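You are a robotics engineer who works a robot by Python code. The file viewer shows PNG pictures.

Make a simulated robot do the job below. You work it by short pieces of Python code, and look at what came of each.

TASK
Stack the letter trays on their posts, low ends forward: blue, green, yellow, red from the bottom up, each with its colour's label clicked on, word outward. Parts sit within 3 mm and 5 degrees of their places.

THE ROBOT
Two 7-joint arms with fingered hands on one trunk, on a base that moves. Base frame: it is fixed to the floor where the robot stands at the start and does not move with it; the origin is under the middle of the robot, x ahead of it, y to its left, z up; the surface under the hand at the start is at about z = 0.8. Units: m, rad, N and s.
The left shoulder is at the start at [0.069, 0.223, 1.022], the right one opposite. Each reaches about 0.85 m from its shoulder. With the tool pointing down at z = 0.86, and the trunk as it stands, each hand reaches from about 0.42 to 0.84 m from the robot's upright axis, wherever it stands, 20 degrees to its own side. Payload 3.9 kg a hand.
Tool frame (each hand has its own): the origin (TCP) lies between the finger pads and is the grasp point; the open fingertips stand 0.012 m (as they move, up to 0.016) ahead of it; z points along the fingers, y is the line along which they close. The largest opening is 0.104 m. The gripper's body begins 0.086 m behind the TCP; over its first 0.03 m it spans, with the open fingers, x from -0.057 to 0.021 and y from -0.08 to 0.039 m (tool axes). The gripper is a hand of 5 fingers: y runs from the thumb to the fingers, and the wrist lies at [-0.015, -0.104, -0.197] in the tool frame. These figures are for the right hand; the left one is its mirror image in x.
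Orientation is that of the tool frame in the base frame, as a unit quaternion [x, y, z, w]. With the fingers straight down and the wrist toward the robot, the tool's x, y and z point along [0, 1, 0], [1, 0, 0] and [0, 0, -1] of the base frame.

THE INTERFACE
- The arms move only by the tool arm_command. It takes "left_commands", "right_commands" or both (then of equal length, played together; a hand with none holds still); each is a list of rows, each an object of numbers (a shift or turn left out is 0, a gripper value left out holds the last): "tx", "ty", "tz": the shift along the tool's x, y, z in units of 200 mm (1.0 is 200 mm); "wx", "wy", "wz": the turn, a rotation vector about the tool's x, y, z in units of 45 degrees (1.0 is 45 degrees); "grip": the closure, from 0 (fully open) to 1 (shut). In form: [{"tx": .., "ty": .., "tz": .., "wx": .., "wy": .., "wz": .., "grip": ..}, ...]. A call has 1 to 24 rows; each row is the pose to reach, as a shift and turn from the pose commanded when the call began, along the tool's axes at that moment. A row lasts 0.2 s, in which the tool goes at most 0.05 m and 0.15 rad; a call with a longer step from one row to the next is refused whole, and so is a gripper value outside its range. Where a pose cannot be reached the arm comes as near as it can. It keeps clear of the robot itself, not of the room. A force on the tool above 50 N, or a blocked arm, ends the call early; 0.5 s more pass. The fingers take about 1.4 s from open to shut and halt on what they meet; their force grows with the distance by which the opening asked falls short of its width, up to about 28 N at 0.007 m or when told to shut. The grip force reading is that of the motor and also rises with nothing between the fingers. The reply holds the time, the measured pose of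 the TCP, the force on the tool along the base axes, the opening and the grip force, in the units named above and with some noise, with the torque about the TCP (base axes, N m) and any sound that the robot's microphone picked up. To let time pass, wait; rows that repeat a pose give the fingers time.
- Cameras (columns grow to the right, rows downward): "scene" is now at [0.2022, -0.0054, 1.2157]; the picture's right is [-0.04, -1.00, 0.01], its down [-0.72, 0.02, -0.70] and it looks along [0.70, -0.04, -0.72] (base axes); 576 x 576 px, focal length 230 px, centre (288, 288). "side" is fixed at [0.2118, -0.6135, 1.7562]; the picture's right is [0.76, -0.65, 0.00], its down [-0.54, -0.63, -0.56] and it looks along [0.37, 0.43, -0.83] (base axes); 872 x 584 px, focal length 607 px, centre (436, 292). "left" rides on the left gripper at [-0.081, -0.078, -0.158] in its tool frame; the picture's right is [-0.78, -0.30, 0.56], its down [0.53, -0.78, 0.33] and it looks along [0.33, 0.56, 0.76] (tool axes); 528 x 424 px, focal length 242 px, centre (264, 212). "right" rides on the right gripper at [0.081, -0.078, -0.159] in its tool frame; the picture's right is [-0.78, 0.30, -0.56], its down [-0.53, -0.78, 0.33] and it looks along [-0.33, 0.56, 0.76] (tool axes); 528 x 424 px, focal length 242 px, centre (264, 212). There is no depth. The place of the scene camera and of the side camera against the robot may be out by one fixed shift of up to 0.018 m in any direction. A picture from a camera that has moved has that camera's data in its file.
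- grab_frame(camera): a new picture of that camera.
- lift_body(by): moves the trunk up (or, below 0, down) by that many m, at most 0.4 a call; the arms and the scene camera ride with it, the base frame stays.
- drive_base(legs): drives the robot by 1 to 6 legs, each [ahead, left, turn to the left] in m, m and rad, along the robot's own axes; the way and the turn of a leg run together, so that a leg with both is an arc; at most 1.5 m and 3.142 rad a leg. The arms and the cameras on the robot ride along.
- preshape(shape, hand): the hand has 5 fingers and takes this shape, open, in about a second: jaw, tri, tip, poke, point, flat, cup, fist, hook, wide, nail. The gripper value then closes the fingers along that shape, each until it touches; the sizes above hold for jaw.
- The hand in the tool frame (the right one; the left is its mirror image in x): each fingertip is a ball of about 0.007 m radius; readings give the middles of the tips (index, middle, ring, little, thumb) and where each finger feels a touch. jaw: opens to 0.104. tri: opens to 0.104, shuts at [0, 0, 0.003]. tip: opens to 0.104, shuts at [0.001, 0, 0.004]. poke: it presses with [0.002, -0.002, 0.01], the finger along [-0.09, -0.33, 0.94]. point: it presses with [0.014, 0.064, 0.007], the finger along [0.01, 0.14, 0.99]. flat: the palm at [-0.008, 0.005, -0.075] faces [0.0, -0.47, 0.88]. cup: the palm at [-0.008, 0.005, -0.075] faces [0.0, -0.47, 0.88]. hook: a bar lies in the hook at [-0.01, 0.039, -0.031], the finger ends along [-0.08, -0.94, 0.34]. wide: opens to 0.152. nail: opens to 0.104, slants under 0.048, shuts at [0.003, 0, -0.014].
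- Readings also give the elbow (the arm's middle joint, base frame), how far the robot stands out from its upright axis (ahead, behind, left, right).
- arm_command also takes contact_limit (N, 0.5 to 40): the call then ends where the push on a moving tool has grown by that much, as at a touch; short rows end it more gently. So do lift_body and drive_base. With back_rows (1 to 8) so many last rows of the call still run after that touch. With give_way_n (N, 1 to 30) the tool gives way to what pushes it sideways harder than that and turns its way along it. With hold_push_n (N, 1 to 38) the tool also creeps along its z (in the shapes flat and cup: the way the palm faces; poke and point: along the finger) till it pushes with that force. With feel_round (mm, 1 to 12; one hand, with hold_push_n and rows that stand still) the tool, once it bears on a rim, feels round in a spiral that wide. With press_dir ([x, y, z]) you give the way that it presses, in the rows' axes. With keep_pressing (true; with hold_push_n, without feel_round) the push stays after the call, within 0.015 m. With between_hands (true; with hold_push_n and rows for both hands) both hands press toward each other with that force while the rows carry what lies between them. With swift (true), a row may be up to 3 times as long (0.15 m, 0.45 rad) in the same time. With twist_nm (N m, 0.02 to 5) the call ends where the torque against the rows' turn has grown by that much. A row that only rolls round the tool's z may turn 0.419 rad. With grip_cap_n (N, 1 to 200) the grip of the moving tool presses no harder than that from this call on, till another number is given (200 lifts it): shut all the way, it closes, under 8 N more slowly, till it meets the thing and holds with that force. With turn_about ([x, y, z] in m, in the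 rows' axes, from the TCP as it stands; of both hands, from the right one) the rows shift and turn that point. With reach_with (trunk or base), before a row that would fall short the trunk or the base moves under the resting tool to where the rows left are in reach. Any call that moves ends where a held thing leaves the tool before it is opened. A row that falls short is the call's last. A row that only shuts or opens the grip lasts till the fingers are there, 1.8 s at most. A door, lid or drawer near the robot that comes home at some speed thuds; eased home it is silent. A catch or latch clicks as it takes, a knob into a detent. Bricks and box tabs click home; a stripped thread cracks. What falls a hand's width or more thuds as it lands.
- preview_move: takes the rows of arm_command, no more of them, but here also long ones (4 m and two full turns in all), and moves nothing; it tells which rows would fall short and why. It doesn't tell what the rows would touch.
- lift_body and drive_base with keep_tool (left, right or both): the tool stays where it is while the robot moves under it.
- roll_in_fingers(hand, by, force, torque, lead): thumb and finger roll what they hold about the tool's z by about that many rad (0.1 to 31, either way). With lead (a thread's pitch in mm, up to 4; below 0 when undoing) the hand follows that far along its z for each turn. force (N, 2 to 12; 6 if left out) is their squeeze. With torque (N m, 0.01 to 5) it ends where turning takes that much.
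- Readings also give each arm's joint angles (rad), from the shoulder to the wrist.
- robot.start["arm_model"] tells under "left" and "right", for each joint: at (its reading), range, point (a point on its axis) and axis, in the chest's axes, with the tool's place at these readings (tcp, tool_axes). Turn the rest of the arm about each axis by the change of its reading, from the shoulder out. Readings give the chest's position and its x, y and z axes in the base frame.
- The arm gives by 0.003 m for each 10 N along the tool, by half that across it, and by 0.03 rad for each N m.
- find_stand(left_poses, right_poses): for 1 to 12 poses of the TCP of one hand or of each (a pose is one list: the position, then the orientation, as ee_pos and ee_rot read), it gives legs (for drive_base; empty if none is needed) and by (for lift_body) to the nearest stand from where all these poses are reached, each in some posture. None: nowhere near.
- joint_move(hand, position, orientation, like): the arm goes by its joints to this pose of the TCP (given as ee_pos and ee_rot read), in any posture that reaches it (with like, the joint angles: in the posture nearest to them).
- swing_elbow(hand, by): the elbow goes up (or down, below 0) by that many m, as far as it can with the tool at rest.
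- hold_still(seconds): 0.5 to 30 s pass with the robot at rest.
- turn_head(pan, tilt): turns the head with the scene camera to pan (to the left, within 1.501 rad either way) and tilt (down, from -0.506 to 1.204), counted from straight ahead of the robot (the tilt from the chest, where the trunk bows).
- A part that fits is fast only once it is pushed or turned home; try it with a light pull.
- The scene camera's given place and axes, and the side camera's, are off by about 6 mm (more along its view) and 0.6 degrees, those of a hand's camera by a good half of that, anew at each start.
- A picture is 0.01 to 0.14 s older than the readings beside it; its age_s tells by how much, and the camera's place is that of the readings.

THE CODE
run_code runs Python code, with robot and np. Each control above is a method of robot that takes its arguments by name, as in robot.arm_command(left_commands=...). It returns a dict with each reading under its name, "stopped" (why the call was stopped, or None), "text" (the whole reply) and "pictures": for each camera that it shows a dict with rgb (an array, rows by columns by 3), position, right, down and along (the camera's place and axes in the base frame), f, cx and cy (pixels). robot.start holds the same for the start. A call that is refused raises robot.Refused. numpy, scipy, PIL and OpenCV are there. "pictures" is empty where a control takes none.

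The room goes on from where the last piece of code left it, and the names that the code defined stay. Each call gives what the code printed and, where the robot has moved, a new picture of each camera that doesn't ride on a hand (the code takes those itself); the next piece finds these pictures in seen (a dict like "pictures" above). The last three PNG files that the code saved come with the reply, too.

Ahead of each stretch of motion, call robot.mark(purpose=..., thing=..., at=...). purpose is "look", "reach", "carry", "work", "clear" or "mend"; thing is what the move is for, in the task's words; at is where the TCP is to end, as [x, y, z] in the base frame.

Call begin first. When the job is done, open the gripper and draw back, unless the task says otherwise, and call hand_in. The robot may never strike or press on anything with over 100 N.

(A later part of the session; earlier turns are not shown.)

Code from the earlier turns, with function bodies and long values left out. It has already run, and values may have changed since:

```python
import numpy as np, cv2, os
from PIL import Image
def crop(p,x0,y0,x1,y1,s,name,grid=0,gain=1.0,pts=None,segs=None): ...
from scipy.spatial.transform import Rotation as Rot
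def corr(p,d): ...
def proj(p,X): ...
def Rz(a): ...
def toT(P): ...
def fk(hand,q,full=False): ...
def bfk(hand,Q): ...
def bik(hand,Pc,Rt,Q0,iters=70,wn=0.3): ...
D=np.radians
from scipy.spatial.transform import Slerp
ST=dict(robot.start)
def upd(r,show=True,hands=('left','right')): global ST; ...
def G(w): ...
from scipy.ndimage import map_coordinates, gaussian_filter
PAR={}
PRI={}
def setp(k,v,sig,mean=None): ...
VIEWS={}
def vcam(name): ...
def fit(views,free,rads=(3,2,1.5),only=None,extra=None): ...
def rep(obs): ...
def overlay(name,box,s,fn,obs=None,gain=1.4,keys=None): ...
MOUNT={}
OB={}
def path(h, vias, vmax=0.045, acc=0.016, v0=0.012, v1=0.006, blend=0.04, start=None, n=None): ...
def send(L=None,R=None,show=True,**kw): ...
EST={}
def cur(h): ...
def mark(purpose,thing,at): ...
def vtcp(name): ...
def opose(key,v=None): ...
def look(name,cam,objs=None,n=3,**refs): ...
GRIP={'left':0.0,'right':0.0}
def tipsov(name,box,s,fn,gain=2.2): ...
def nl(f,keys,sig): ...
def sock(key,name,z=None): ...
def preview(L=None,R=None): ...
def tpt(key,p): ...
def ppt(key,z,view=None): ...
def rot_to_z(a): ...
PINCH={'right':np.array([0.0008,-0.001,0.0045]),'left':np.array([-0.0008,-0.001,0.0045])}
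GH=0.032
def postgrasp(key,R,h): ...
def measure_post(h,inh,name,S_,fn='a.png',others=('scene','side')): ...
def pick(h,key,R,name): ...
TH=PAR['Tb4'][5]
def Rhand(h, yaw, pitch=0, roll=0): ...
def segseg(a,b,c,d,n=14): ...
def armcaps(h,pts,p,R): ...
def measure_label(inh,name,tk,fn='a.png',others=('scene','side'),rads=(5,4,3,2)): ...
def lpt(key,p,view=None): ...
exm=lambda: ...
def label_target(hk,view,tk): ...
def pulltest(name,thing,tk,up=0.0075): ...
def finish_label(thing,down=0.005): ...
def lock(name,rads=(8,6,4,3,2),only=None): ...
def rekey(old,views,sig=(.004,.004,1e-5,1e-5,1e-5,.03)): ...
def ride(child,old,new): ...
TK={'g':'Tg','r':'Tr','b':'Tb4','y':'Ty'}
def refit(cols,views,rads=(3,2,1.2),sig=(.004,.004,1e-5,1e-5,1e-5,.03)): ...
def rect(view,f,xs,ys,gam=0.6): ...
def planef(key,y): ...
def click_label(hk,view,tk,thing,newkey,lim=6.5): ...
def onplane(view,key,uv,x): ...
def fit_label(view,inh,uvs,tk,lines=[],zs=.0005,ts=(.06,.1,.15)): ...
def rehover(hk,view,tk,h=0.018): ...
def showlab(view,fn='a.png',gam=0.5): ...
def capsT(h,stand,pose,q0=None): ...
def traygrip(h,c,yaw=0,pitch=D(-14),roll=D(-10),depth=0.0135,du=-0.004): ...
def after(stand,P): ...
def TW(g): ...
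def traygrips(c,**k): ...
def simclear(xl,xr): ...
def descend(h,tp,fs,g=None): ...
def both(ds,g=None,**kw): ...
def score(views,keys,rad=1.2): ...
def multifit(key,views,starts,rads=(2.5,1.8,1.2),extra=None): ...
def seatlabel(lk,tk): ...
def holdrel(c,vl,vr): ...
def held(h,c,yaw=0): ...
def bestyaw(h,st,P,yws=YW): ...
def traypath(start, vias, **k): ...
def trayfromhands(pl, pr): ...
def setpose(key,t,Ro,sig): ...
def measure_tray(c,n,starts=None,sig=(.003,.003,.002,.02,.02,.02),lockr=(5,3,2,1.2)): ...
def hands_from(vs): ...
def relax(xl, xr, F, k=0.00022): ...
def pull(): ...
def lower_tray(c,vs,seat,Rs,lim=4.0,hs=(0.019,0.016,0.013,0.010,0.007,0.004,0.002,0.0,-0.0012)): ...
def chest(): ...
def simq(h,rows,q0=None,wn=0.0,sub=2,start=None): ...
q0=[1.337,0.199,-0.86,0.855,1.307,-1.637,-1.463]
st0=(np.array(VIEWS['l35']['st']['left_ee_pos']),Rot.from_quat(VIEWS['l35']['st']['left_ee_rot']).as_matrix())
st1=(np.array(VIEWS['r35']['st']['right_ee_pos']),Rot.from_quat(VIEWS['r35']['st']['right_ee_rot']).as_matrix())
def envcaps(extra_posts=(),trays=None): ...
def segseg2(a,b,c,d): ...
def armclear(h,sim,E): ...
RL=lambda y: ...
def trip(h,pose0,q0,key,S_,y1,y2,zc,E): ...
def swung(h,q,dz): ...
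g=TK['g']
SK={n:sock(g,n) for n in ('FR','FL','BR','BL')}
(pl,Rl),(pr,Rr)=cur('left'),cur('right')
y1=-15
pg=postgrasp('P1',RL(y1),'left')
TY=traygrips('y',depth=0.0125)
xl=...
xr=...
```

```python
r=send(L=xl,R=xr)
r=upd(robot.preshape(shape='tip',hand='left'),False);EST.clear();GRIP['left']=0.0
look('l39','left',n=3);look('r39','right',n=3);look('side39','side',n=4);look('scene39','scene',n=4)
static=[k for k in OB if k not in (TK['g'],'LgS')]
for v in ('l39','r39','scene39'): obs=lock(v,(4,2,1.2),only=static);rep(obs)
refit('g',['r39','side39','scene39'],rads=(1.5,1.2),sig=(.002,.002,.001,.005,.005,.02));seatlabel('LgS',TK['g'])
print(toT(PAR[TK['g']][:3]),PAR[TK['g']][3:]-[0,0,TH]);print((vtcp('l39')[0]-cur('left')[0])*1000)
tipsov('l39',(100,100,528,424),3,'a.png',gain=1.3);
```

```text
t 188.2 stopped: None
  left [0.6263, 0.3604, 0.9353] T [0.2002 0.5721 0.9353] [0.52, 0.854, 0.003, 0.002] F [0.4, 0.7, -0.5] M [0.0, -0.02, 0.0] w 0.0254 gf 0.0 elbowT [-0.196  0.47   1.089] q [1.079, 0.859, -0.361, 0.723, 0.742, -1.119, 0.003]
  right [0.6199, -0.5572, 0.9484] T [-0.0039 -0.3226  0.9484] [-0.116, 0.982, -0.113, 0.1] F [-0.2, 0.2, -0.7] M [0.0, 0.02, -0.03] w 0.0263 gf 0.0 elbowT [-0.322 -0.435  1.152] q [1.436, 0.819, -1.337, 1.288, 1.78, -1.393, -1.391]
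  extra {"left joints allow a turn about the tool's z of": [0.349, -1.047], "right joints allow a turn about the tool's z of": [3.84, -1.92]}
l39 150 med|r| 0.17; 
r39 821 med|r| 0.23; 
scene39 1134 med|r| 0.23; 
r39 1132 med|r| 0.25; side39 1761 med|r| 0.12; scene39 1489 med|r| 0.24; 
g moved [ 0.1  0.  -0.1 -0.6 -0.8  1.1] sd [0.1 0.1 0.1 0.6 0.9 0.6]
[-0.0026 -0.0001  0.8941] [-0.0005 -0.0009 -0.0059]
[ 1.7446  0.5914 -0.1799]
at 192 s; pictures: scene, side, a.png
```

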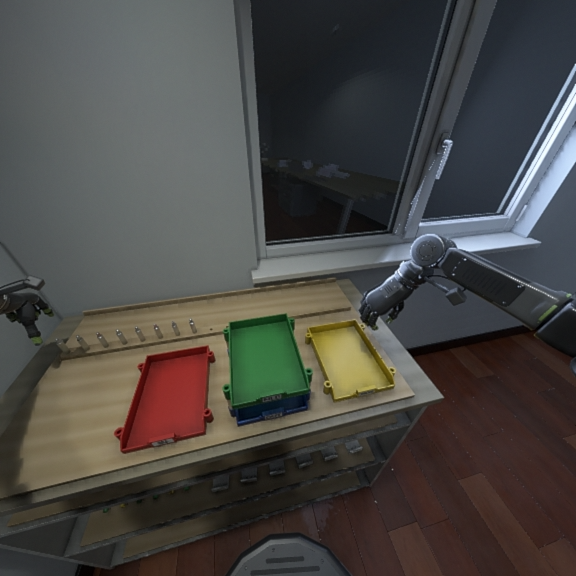

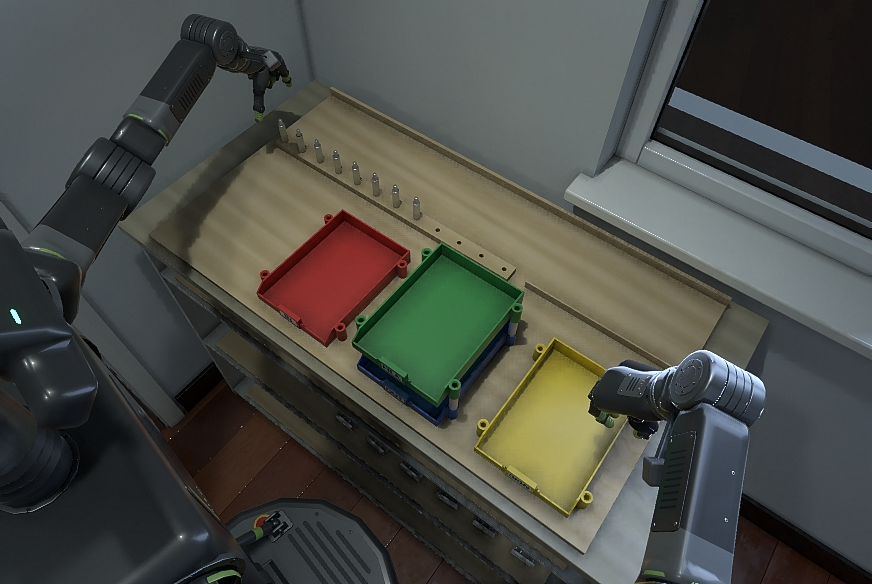

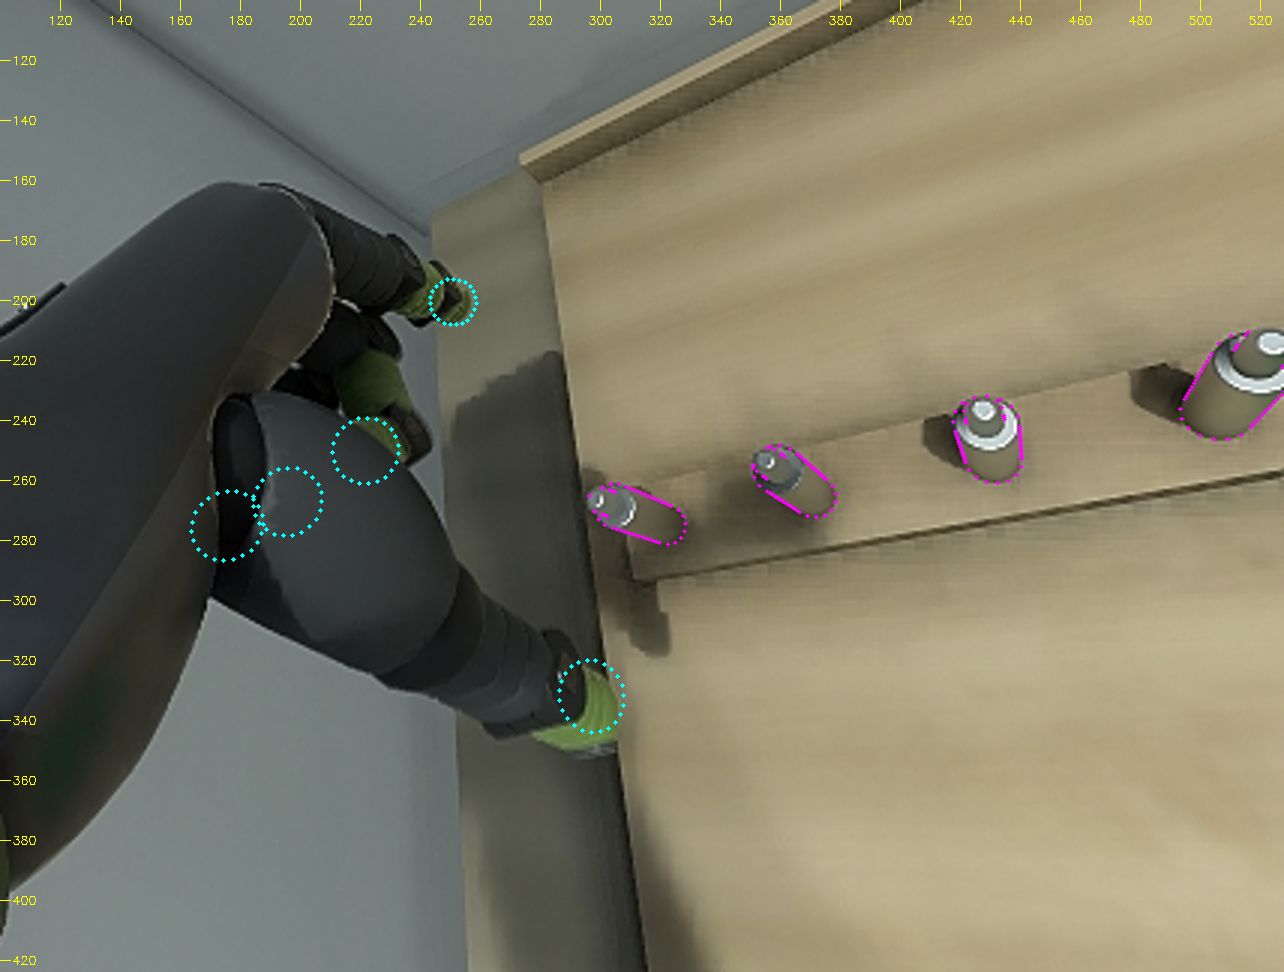

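```python
LV=[k for k,v in VIEWS.items() if v['cam']=='left' and k not in ('l34','l35','l36','l37','l38')]
obs,sd=fit(LV,['c_left']+['v_'+v for v in LV],(2,1.5,1.2));rep(obs);print(PAR['c_left']*1000,sd['c_left']*1000)
def toolcam(h):
    Rm,tm=MOUNT[h];c=dict(position=tm,right=Rm[:,0],down=Rm[:,1],along=Rm[:,2],f=VIEWS['r33']['p']['f'],cx=264,cy=212);return corr(c,PAR['c_'+h])
print(MOUNT['left'],MOUNT['right'],VIEWS['r33']['p']['f'],VIEWS['l33']['p']['f'])
def pred(P):
    P=np.array(P);ur=proj(toolcam('right'),P);ul=proj(toolcam('left'),P*[-1,1,1]);return ul,np.array([528-ur[0],ur[1]])
for P in ([0.006,0.022,0.004],[0,-.022,.003],[.011,.02,-.078],[0,-.06,-.12]): a,b=pred(P);print(P,a.round(1),(a-b).round(2))
def pair(l,r,box,s):
    a=crop(VIEWS[l]['p'],*box,s,None,10,1.6);q=dict(VIEWS[r]['p']);q['rgb']=np.ascontiguousarray(np.asarray(q['rgb'])[:,::-1]);b=crop(q,*box,s,None,10,1.6);return np.hstack([a,b])
Image.fromarray(pair('l33','r33',(200,190,310,305),8)).save('a.png')
Image.fromarray(pair('l38','r38',(200,190,310,305),8)).save('b.png')
```

```text
left0 801 med|r| 0.16; l1 793 med|r| 0.16; l18 982 med|r| 0.18; l29 1286 med|r| 0.17; l32 584 med|r| 0.40; l33 464 med|r| 0.22; l39 150 med|r| 0.20; 
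[ 0.6761  1.6623  3.3506 -4.8718 -9.0934 -2.4215] [0.2234 0.2219 0.2053 0.4764 0.5101 0.4341]
(array([[-0.7764,  0.5346,  0.3337],
       [-0.2961, -0.7769,  0.5556],
       [ 0.5563,  0.3326,  0.7615]]), array([-0.0812, -0.0783, -0.1585])) (array([[-0.7761, -0.5349, -0.3339],
       [ 0.2962, -0.7768,  0.5558],
       [-0.5567,  0.3324,  0.7613]]), array([ 0.081 , -0.0782, -0.1587])) 242.1 242.1
[0.006, 0.022, 0.004] [268.1 228.5] [ 1.2  -5.56]
[0, -0.022, 0.003] [278.9 281.1] [ 0.99 -6.41]
[0.011, 0.02, -0.078] [196.1 186.3] [ 1.53 -7.33]
[0, -0.06, -0.12] [ 85.  363.3] [  3.88 -18.08]
at 192 s; pictures: a.png, b.png
```

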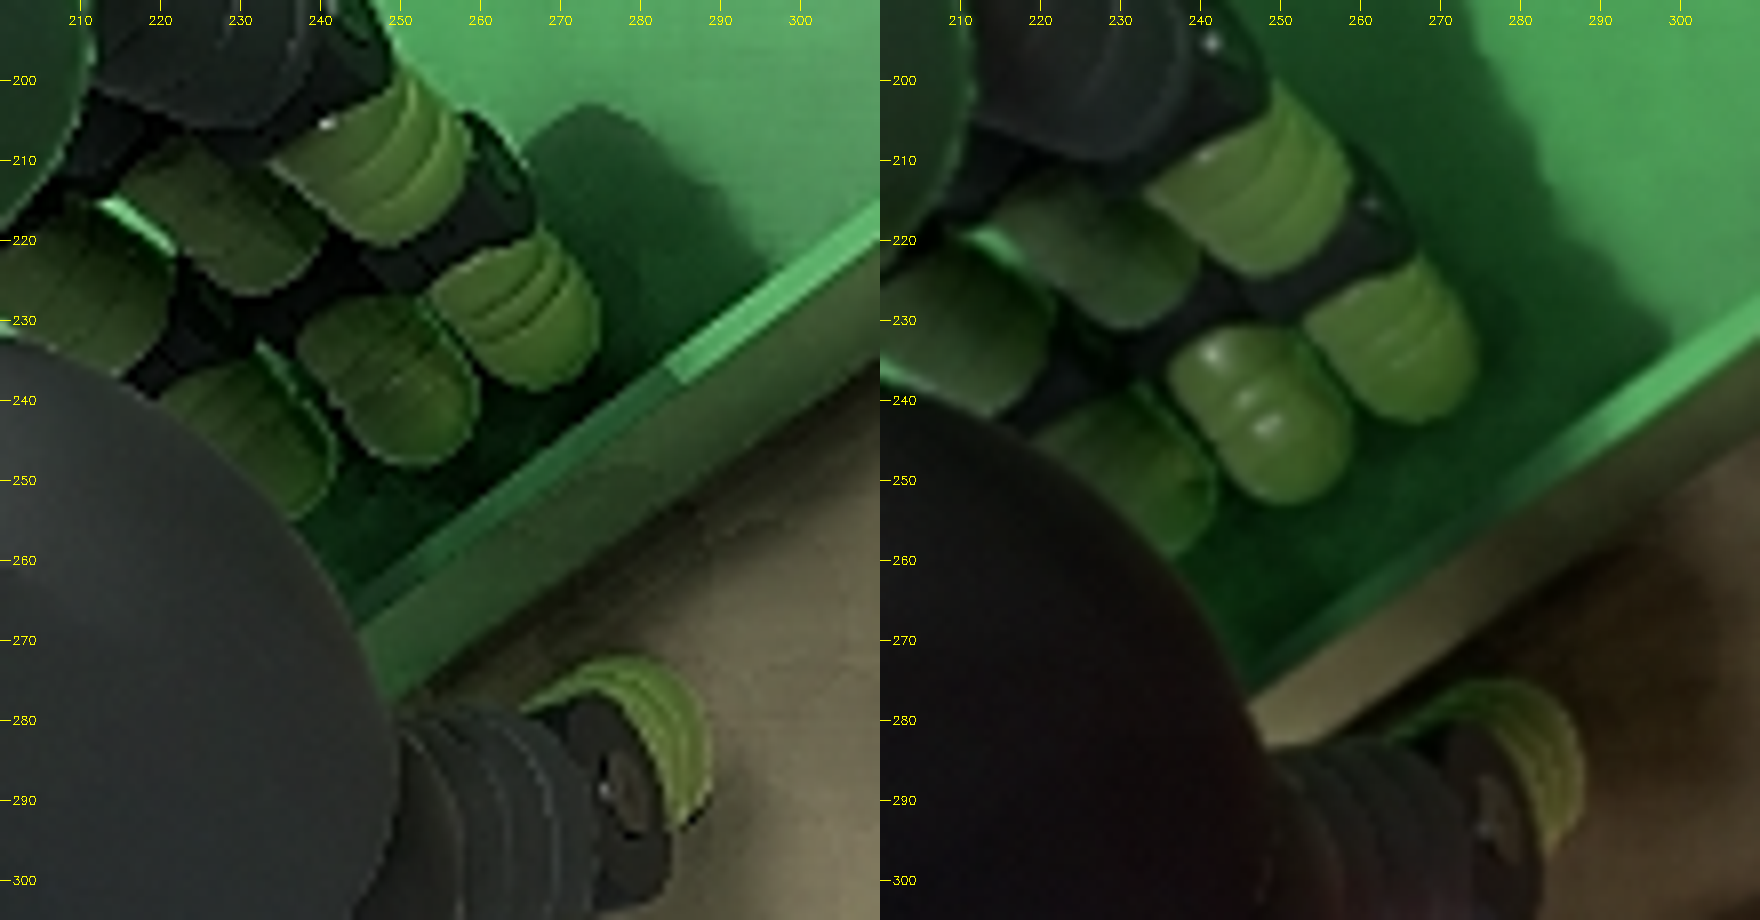

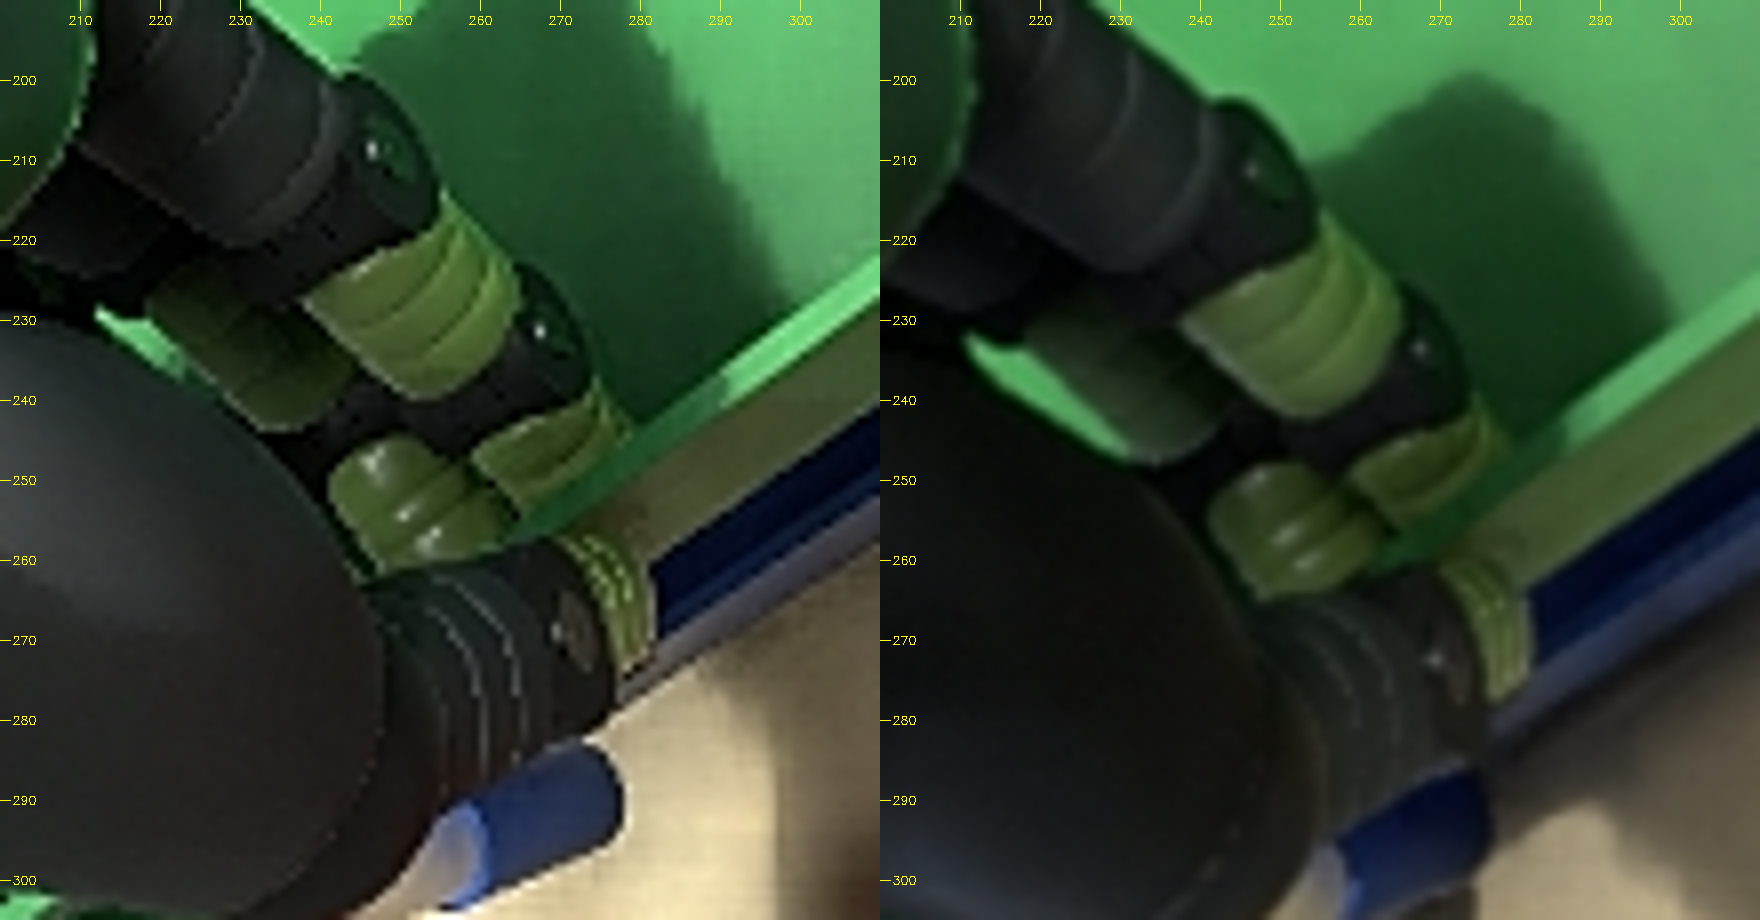

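```python
from scipy.ndimage import gaussian_filter as gfil, shift as ndshift
def feat(im,mode):
    im=np.clip(np.asarray(im,float),1,255)
    if mode=='pad': f=np.clip((im[...,0]-im[...,2])/(im.sum(2)/3+25),0,.35)*np.clip((im[...,1]-im[...,0])/(im.sum(2)/3+10)*6,0,1);return gfil(f,1.2)
    f=np.log(gfil(im[...,1],1.0)+8);g=np.hypot(*np.gradient(f));return gfil(np.minimum(g,0.12),0.8)
def reg(l,r,box,mode,g0=(0,-4),w=4):
    A=feat(VIEWS[l]['im'],mode);B=feat(VIEWS[r]['im'][:,::-1],mode);x0,y0,x1,y1=box;a=A[y0:y1,x0:x1];yy,xx=np.mgrid[y0:y1,x0:x1];best=(-2,)
    for dx in np.arange(-w,w+.01,.2)+g0[0]:
        for dy in np.arange(-w,w+.01,.2)+g0[1]:
            c=np.corrcoef(a.ravel(),map_coordinates(B,[yy-dy,xx-dx],order=1).ravel())[0,1]
            if c>best[0]: best=(c,dx,dy)
    return np.round(best,2)
for l,r in (('l33','r33'),('l32','r39'),('l38','r38'),('l36','r36')):
    print(l,r,'fingers',reg(l,r,(230,200,280,250),'pad'),'thumb',reg(l,r,(262,250,295,298),'pad'),'knuckle',reg(l,r,(150,152,215,185),'edge',(0,-5)),'wrist',reg(l,r,(20,262,100,345),'edge',(0,-12),9))
Image.fromarray(pair('l38','r38',(0,140,300,424),3)).save('a.png')
```

```text
l33 r33 fingers [ 0.93  0.4  -3.8 ] thumb [ 0.66  2.6  -1.8 ] knuckle [ 0.74  0.6  -4.6 ] wrist [ 0.59  2.2  -8.2 ]
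l32 r39 fingers [ 0.84 -1.2  -3.8 ] thumb [ 0.91  1.8  -2.6 ] knuckle [ 0.62 -1.2  -5.6 ] wrist [ 0.51  0.6  -9.6 ]
l38 r38 fingers [ 0.96 -0.4  -1.8 ] thumb [ 0.94  0.6  -3.2 ] knuckle [ 0.81 -0.6  -5.8 ] wrist [ 0.54  2.2  -7.4 ]
l36 r36 fingers [ 0.93 -0.2  -1.  ] thumb [ 0.81 -0.4  -3.6 ] knuckle [ 0.89 -0.4  -4.8 ] wrist [ 0.52  2.2  -7.6 ]
at 192 s; pictures: a.png
```

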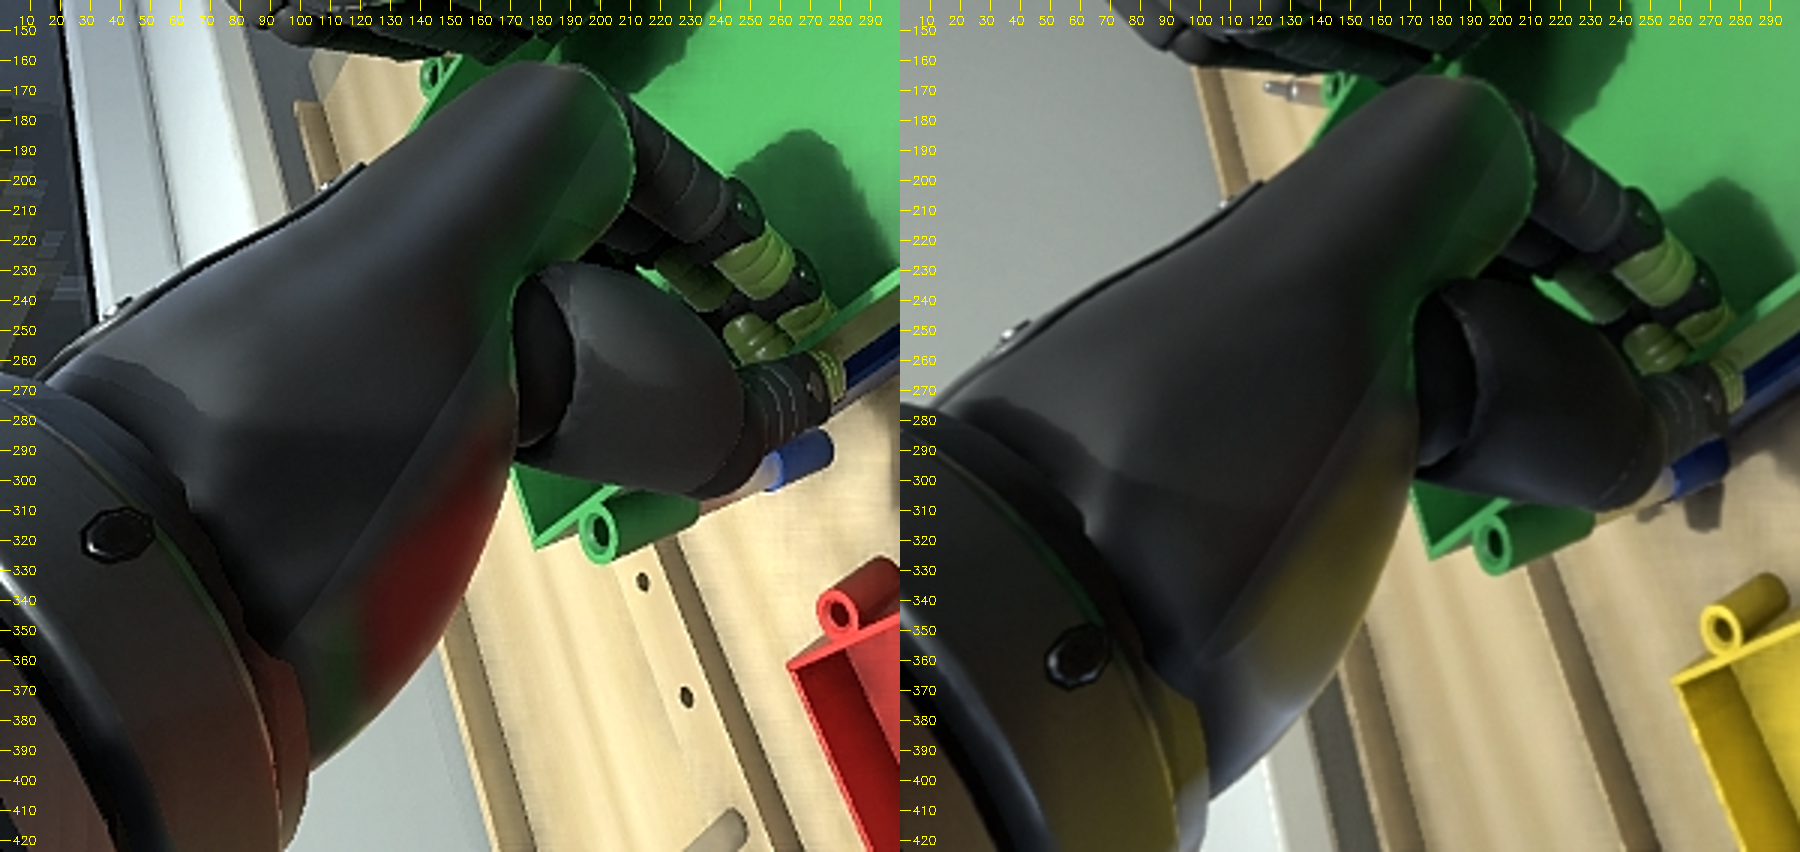

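```python
MIR=[([0.006,0.022,0.004],(0.3,-3.8),.25),([0,-.022,.003],(0.6,-3.4),.3),([.02,.02,-.078],(-0.2,-5.0),.5)]
def exmir():
    E=[]
    for P,d,s in MIR: E+=nl(lambda:np.subtract(*pred(P))-d,['c_left'],s)
    return E
LV=[k for k,v in VIEWS.items() if v['cam']=='left' and k not in ('l34',)]
for v in LV: PRI['v_'+v]=(PRI['v_'+v][0],np.array([.0009]*3+[.0012]*3))
obs,sd=fit(LV,['c_left']+['v_'+v for v in LV],(2,1.5,1.2),extra=exmir);rep(obs);print(PAR['c_left']*1000,sd['c_left']*1000)
for P,d,s in MIR: print(np.subtract(*pred(P)).round(2),d)
for v in LV: print(v,(Rot.from_quat(VIEWS[v]['st']['left_ee_rot']).as_matrix().T@(vtcp(v)[0]-VIEWS[v]['st']['left_ee_pos'])*1000).round(1),((PAR['v_'+v]-PRI['v_'+v][0])[3:]*1000).round(1))
RV=[k for k,v in VIEWS.items() if v['cam']=='right'];dd=np.array([Rot.from_quat(VIEWS[v]['st']['right_ee_rot']).as_matrix().T@(vtcp(v)[0]-VIEWS[v]['st']['right_ee_pos'])*1000 for v in RV]);print('right',dd.mean(0),dd.std(0))
```

```text
left0 800 med|r| 0.15; l1 793 med|r| 0.15; l18 984 med|r| 0.17; l29 1285 med|r| 0.17; l32 584 med|r| 0.39; l33 464 med|r| 0.22; l35 957 med|r| 0.26; l36 897 med|r| 0.23; l37 894 med|r| 0.21; l38 909 med|r| 0.21; l39 151 med|r| 0.19; 
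[ 0.9113  0.2832  3.8757 -5.0844 -7.3951 -1.9944] [0.1385 0.1378 0.2537 0.4036 0.423  0.3853]
[ 0.52 -3.9 ] (0.3, -3.8)
[ 0.32 -4.4 ] (0.6, -3.4)
[ 0.3  -5.06] (-0.2, -5.0)
left0 [ 2.2  0.1 -1.7] [ 0.8 -0.3  0.1]
l1 [ 1.3 -0.9  0.2] [0.5 0.1 0. ]
l18 [ 2.  -1.2 -1.7] [-0.7 -0.9 -0.5]
l29 [ 0.4 -3.3  0.2] [-0.7 -0.6  1.1]
l32 [ 0.8 -0.8  0.4] [-1.6 -2.4 -1. ]
l33 [ 0.4 -1.8  0.5] [-0.2 -1.4 -0.1]
l35 [ 0.5 -0.4 -1.1] [-1.2  1.8  1.1]
l36 [-0.3 -1.7  0.8] [1.1 1.2 1.6]
l37 [ 0.5 -1.8  1.2] [-2.   1.2 -0.4]
l38 [ 0.1 -2.4 -0.2] [-0.2  0.9 -0.3]
l39 [ 0.9  0.6 -0.3] [-0.9 -0.8 -1.7]
right [ 0.2566 -0.2571 -0.1534] [0.786  0.6584 0.8422]
at 192 s; pictures: none, as the robot has not moved
```

```python
lock('l39',(2,1.2));EST['left']=vtcp('l39');R1=RL(-15);pg=postgrasp('P1',R1,'left');p=cur('left')[0]
r=send(L=[(np.r_[pg[:2],pg[2]+0.022+f*(p[2]-pg[2]-0.022)],R1,G(0.032)) for f in (0.88,0.7,0.48,0.26,0.08,0.0)])
look('l40','left',n=3);obs=lock('l40',(4,2,1.5));rep(obs);print('off',(vtcp('l40')[0]-pg)*1000)
tipsov('l40',(220,190,400,320),6,'a.png',gain=1.5);
```

```text
t 195.2 stopped: None
  left [0.6269, 0.3595, 0.887] T [0.2006 0.5711 0.887 ] [0.519, 0.855, -0.002, -0.002] F [1.3, 0.1, -0.5] M [0.04, -0.02, 0.01] w 0.0321 gf 0.1 elbowT [-0.191  0.46   1.075] q [1.038, 0.815, -0.356, 0.625, 0.742, -1.014, -0.033]
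  extra {"left joints allow a turn about the tool's z of": [0.175, -0.873]}
l40 143 med|r| 0.38; 
off [ 1.0968  0.0774 23.3497]
at 195 s; pictures: scene, side, a.png
```

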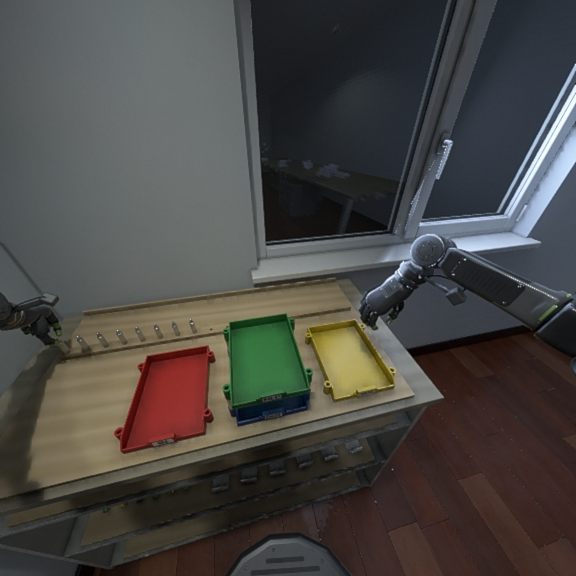

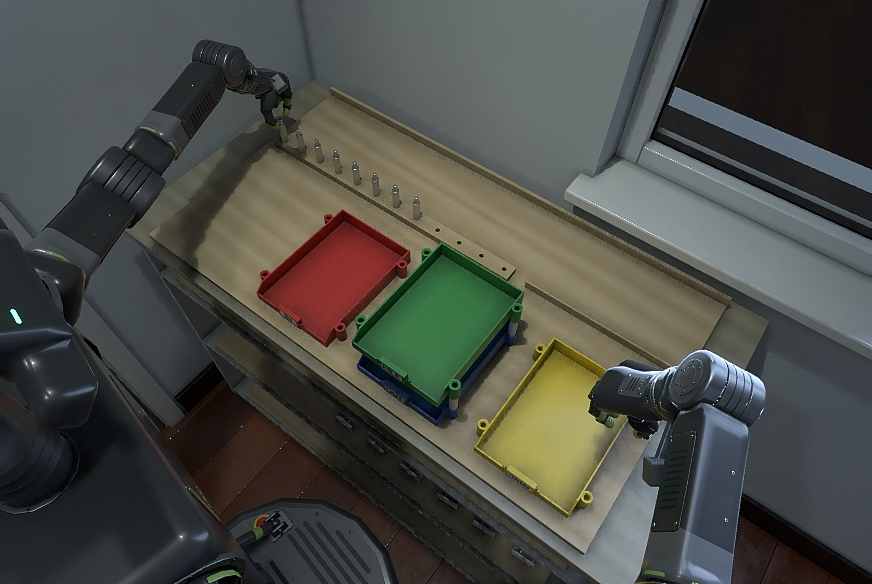

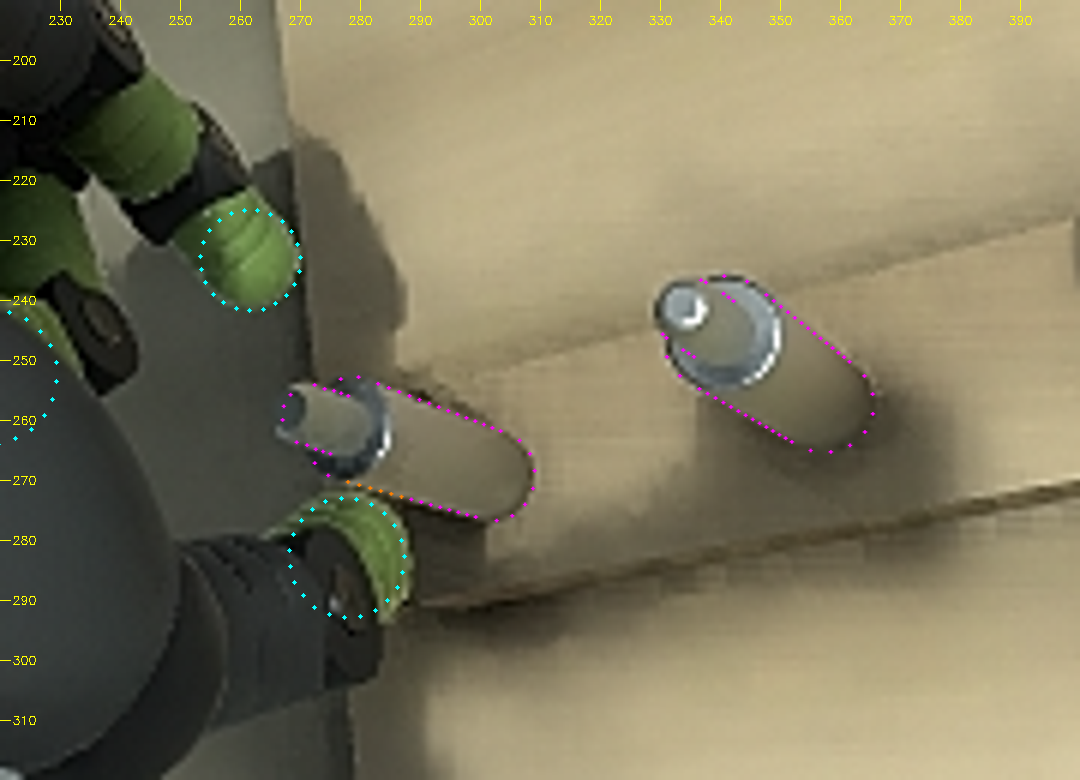

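```python
ok=pick('left','P1',R1,'l40');print(ok)
tipsov('l40g',(200,200,320,300),8,'a.png',gain=1.5);
```

```text
t 197.9 stopped: None
  left [0.6277, 0.3599, 0.8634] T [0.2015 0.5713 0.8634] [0.516, 0.856, 0.0, 0.001] F [0.6, -0.6, -0.3] M [0.01, 0.02, 0.03] w 0.0084 gf 5.7 elbowT [-0.193  0.453  1.067] q [1.009, 0.799, -0.346, 0.593, 0.745, -0.956, -0.037]
  extra {'left_mean force': [0.01, 0.03, 0.12], 'left_touch': [[-0.0004, 0.0045, 0.0039], None, None, None, [0.0006, -0.0085, 0.0032]], 'right_mean force': [0.04, -0.13, -0.07], "left joints allow a turn about the tool's z of": [0.175, -0.873]}
[[-0.0005, 0.0102, 0.004], [0.0081, -0.0019, -0.0524], [0.0238, -0.0067, -0.0601], [0.0357, -0.0073, -0.0659], [0.0, -0.0143, 0.0026]]
in tool [-0.9096 -0.9507  4.5   ]
True
at 198 s; pictures: scene, side, a.png
```

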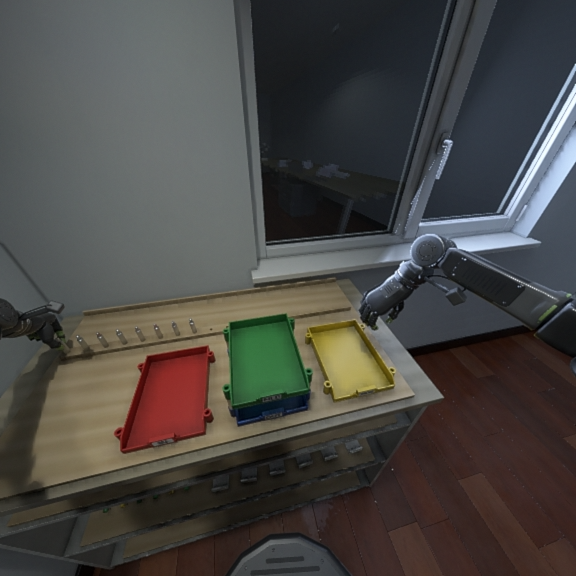

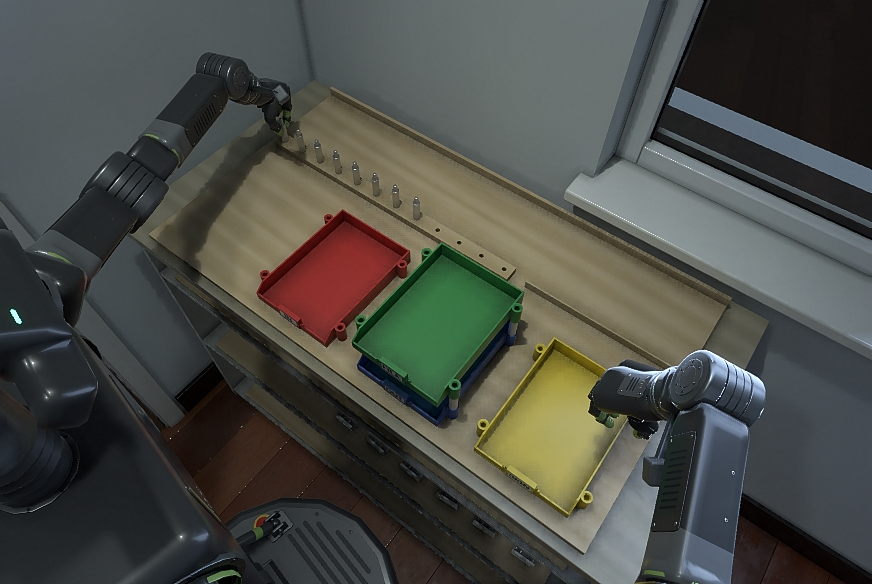

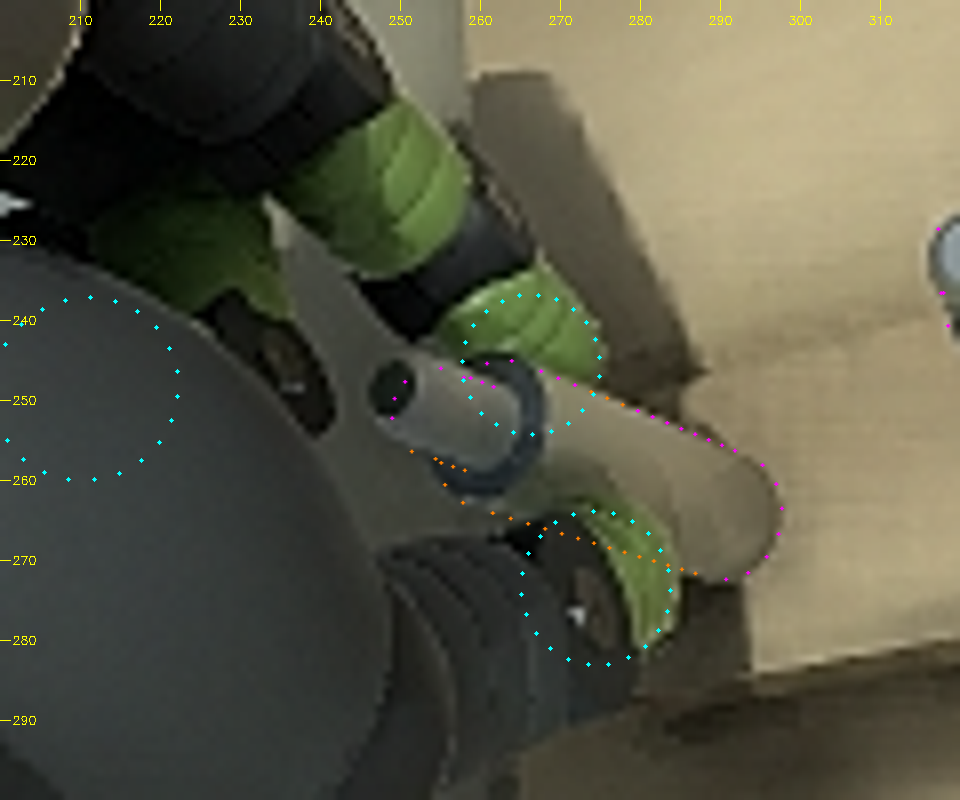

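```python
def carry2(h,key,view,S_,Rn,z1=0.965,zc=None,hover=0.024,vias=[]):
    p,R=vtcp(view);EST[h]=(p,R);inh=R.T@(PAR[key][:3]-p);tgt=S_-Rn@inh;zc=zc or tgt[2]+0.047
    mark('carry','post',tgt)
    x=path(h,[(np.r_[p[:2],z1],R,None)]+vias+[(np.r_[tgt[:2],zc],Rn,None),(tgt+[0,0,hover],None,None)],v0=0.005,blend=0.035)
    OB.pop(key);c=armclear(h,simq(h,x,sub=1),envcaps()).min()
    E=envcaps();cp=min(segseg(a[0]+a[1]@inh+[0,0,-0.013],a[0]+a[1]@inh+[0,0,0.04],c_,d_,4)-s_-0.007 for a in x[3:-3] for c_,d_,s_ in E)
    print('rows',len(x),'arm clear %.3f post clear %.3f'%(c,cp));assert c>0.02 and cp>0.008
    return inh,send(**{h[0].upper():x})
g=TK['g'];SK={n:sock(g,n) for n in ('FR','FL','BR','BL')}
inh,r=carry2('left','P1','l40g',SK['FR'],RL(45),zc=1.016)
hk=measure_post('left',inh,'l41',SK['FR'])
```

```text
rows 23 arm clear 0.095 post clear 0.018
t 203.6 stopped: None
  left [0.4861, -0.3507, 0.9853] T [-0.09   -0.0921  0.9853] [0.878, 0.479, 0.0, -0.001] F [0.4, 0.8, -0.2] M [0.0, 0.02, 0.02] w 0.0086 gf 6.0 elbowT [-0.131  0.266  1.048] q [1.155, 0.215, -1.086, 1.946, 0.747, -1.63, 0.792]
  extra {'left_touch': [[-0.0011, 0.0063, 0.0035], None, None, None, [-0.0009, -0.0087, 0.0027]], "left joints allow a turn about the tool's z of": [3.491, -2.443]}
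l41 41 med|r| 0.23; scenel41 20 med|r| 0.55; sidel41 34 med|r| 0.14; 
tip-socket [-3.8419 -0.014   8.6511] axis [ 0.0203 -0.0079  0.9998] sd [0.2462 0.1391 0.4042 3.7861 6.4649 0.1   ] in tool [-0.7161 -0.2387  4.5   ] [-0.8185 -0.9845 36.4282]
at 204 s; pictures: scene, side, a.png
```

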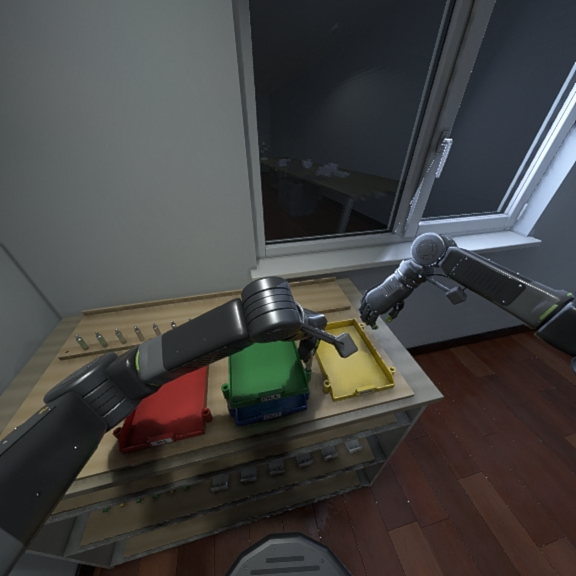

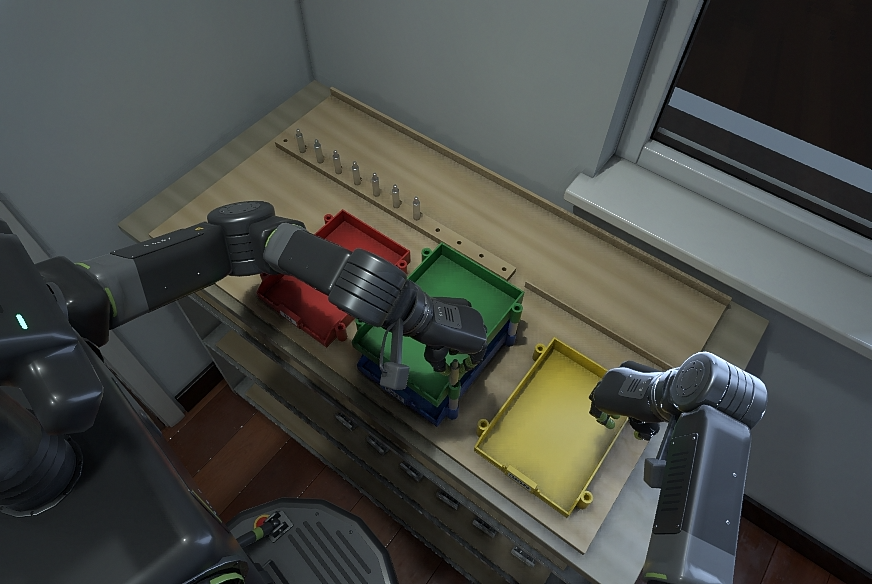

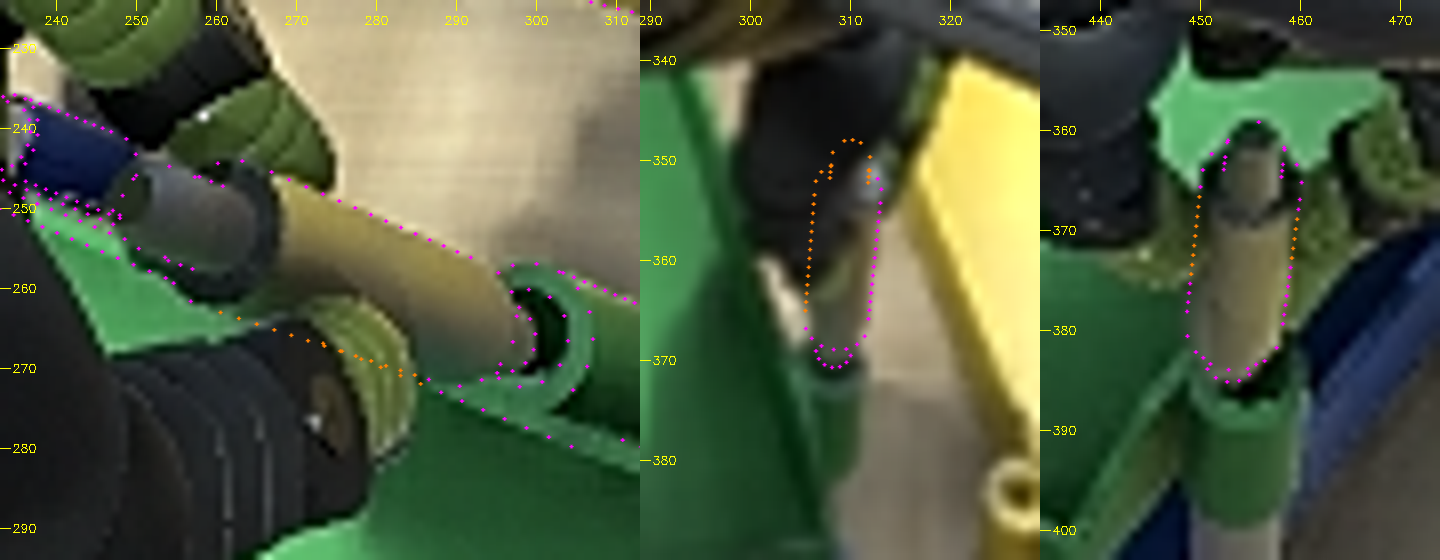

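```python
def insert_post(h,hk,view,S_,newkey):
    p,R=vtcp(view);EST[h]=(p,R);dR=rot_to_z(opose(hk)[1][:,2]);pseat=S_+dR@(p-PAR[hk][:3]);Rn=dR@R
    h0=p[2]-pseat[2];hs=[a for a in (0.026,0.022,0.0185,0.0155,0.012,0.009,0.006,0.003,0.0005,-0.001,-0.0025) if a<h0-0.001]
    r=send(**{h[0].upper():[(pseat+[0,0,a],Rn,None) for a in hs]},contact_limit=3.5)
    look(view+'i',h,n=2);lock(view+'i',(3,2,1.5));e=(vtcp(view+'i')[0]-pseat)*1000;F=np.array(r[h+'_wrist_force']);print('seat error',e,F)
    ok=e[2]<1.2 and np.linalg.norm(e[:2])<3 and (F[2]>0.8 or bool(r['stopped']))
    setp(newkey,list(S_)+[0,0,0],[.001,.001,.0005,.03,.03,1e-4]);VIEWS[view+'i']['objs'][newkey]='post'
    u=proj(vcam(view+'i'),ppt(newkey,0.02));a=overlay(view+'i',(u[0]-45,u[1]-35,u[0]+35,u[1]+35),8,None,gain=1.7)
    look(view+'is','side',n=2);u=proj(vcam(view+'is'),ppt(newkey,0.01)).round();b=crop(VIEWS[view+'is']['p'],int(u[0]-20),int(u[1]-28),int(u[0]+20),int(u[1]+28),10,None,10,1.6)
    m=min(len(a),len(b));Image.fromarray(np.hstack([a[:m],b[:m]])).save('b.png')
    if ok: OB[newkey]='post';EST[h]=vtcp(view+'i')
    return ok
ok=insert_post('left',hk,'l41',SK['FR'],'gFR');print(ok)
```

```text
t 205.7 stopped: None
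  left [0.4897, -0.35, 0.9629] T [-0.0864 -0.0922  0.9629] [0.877, 0.48, 0.009, 0.004] F [0.6, -1.0, 2.7] M [0.0, 0.0, 0.03] w 0.0086 gf 6.3 elbowT [-0.141  0.27   1.034] q [1.112, 0.234, -1.121, 1.944, 0.688, -1.576, 0.784]
  extra {'left_touch': [[-0.0007, 0.0064, 0.0043], None, None, None, [-0.0005, -0.008, 0.0028]], "left joints allow a turn about the tool's z of": [3.491, -2.269]}
seat error [ 0.9433  0.7064 -1.779 ] [ 0.6 -1.   2.7]
True
at 206 s; pictures: scene, side, b.png
```

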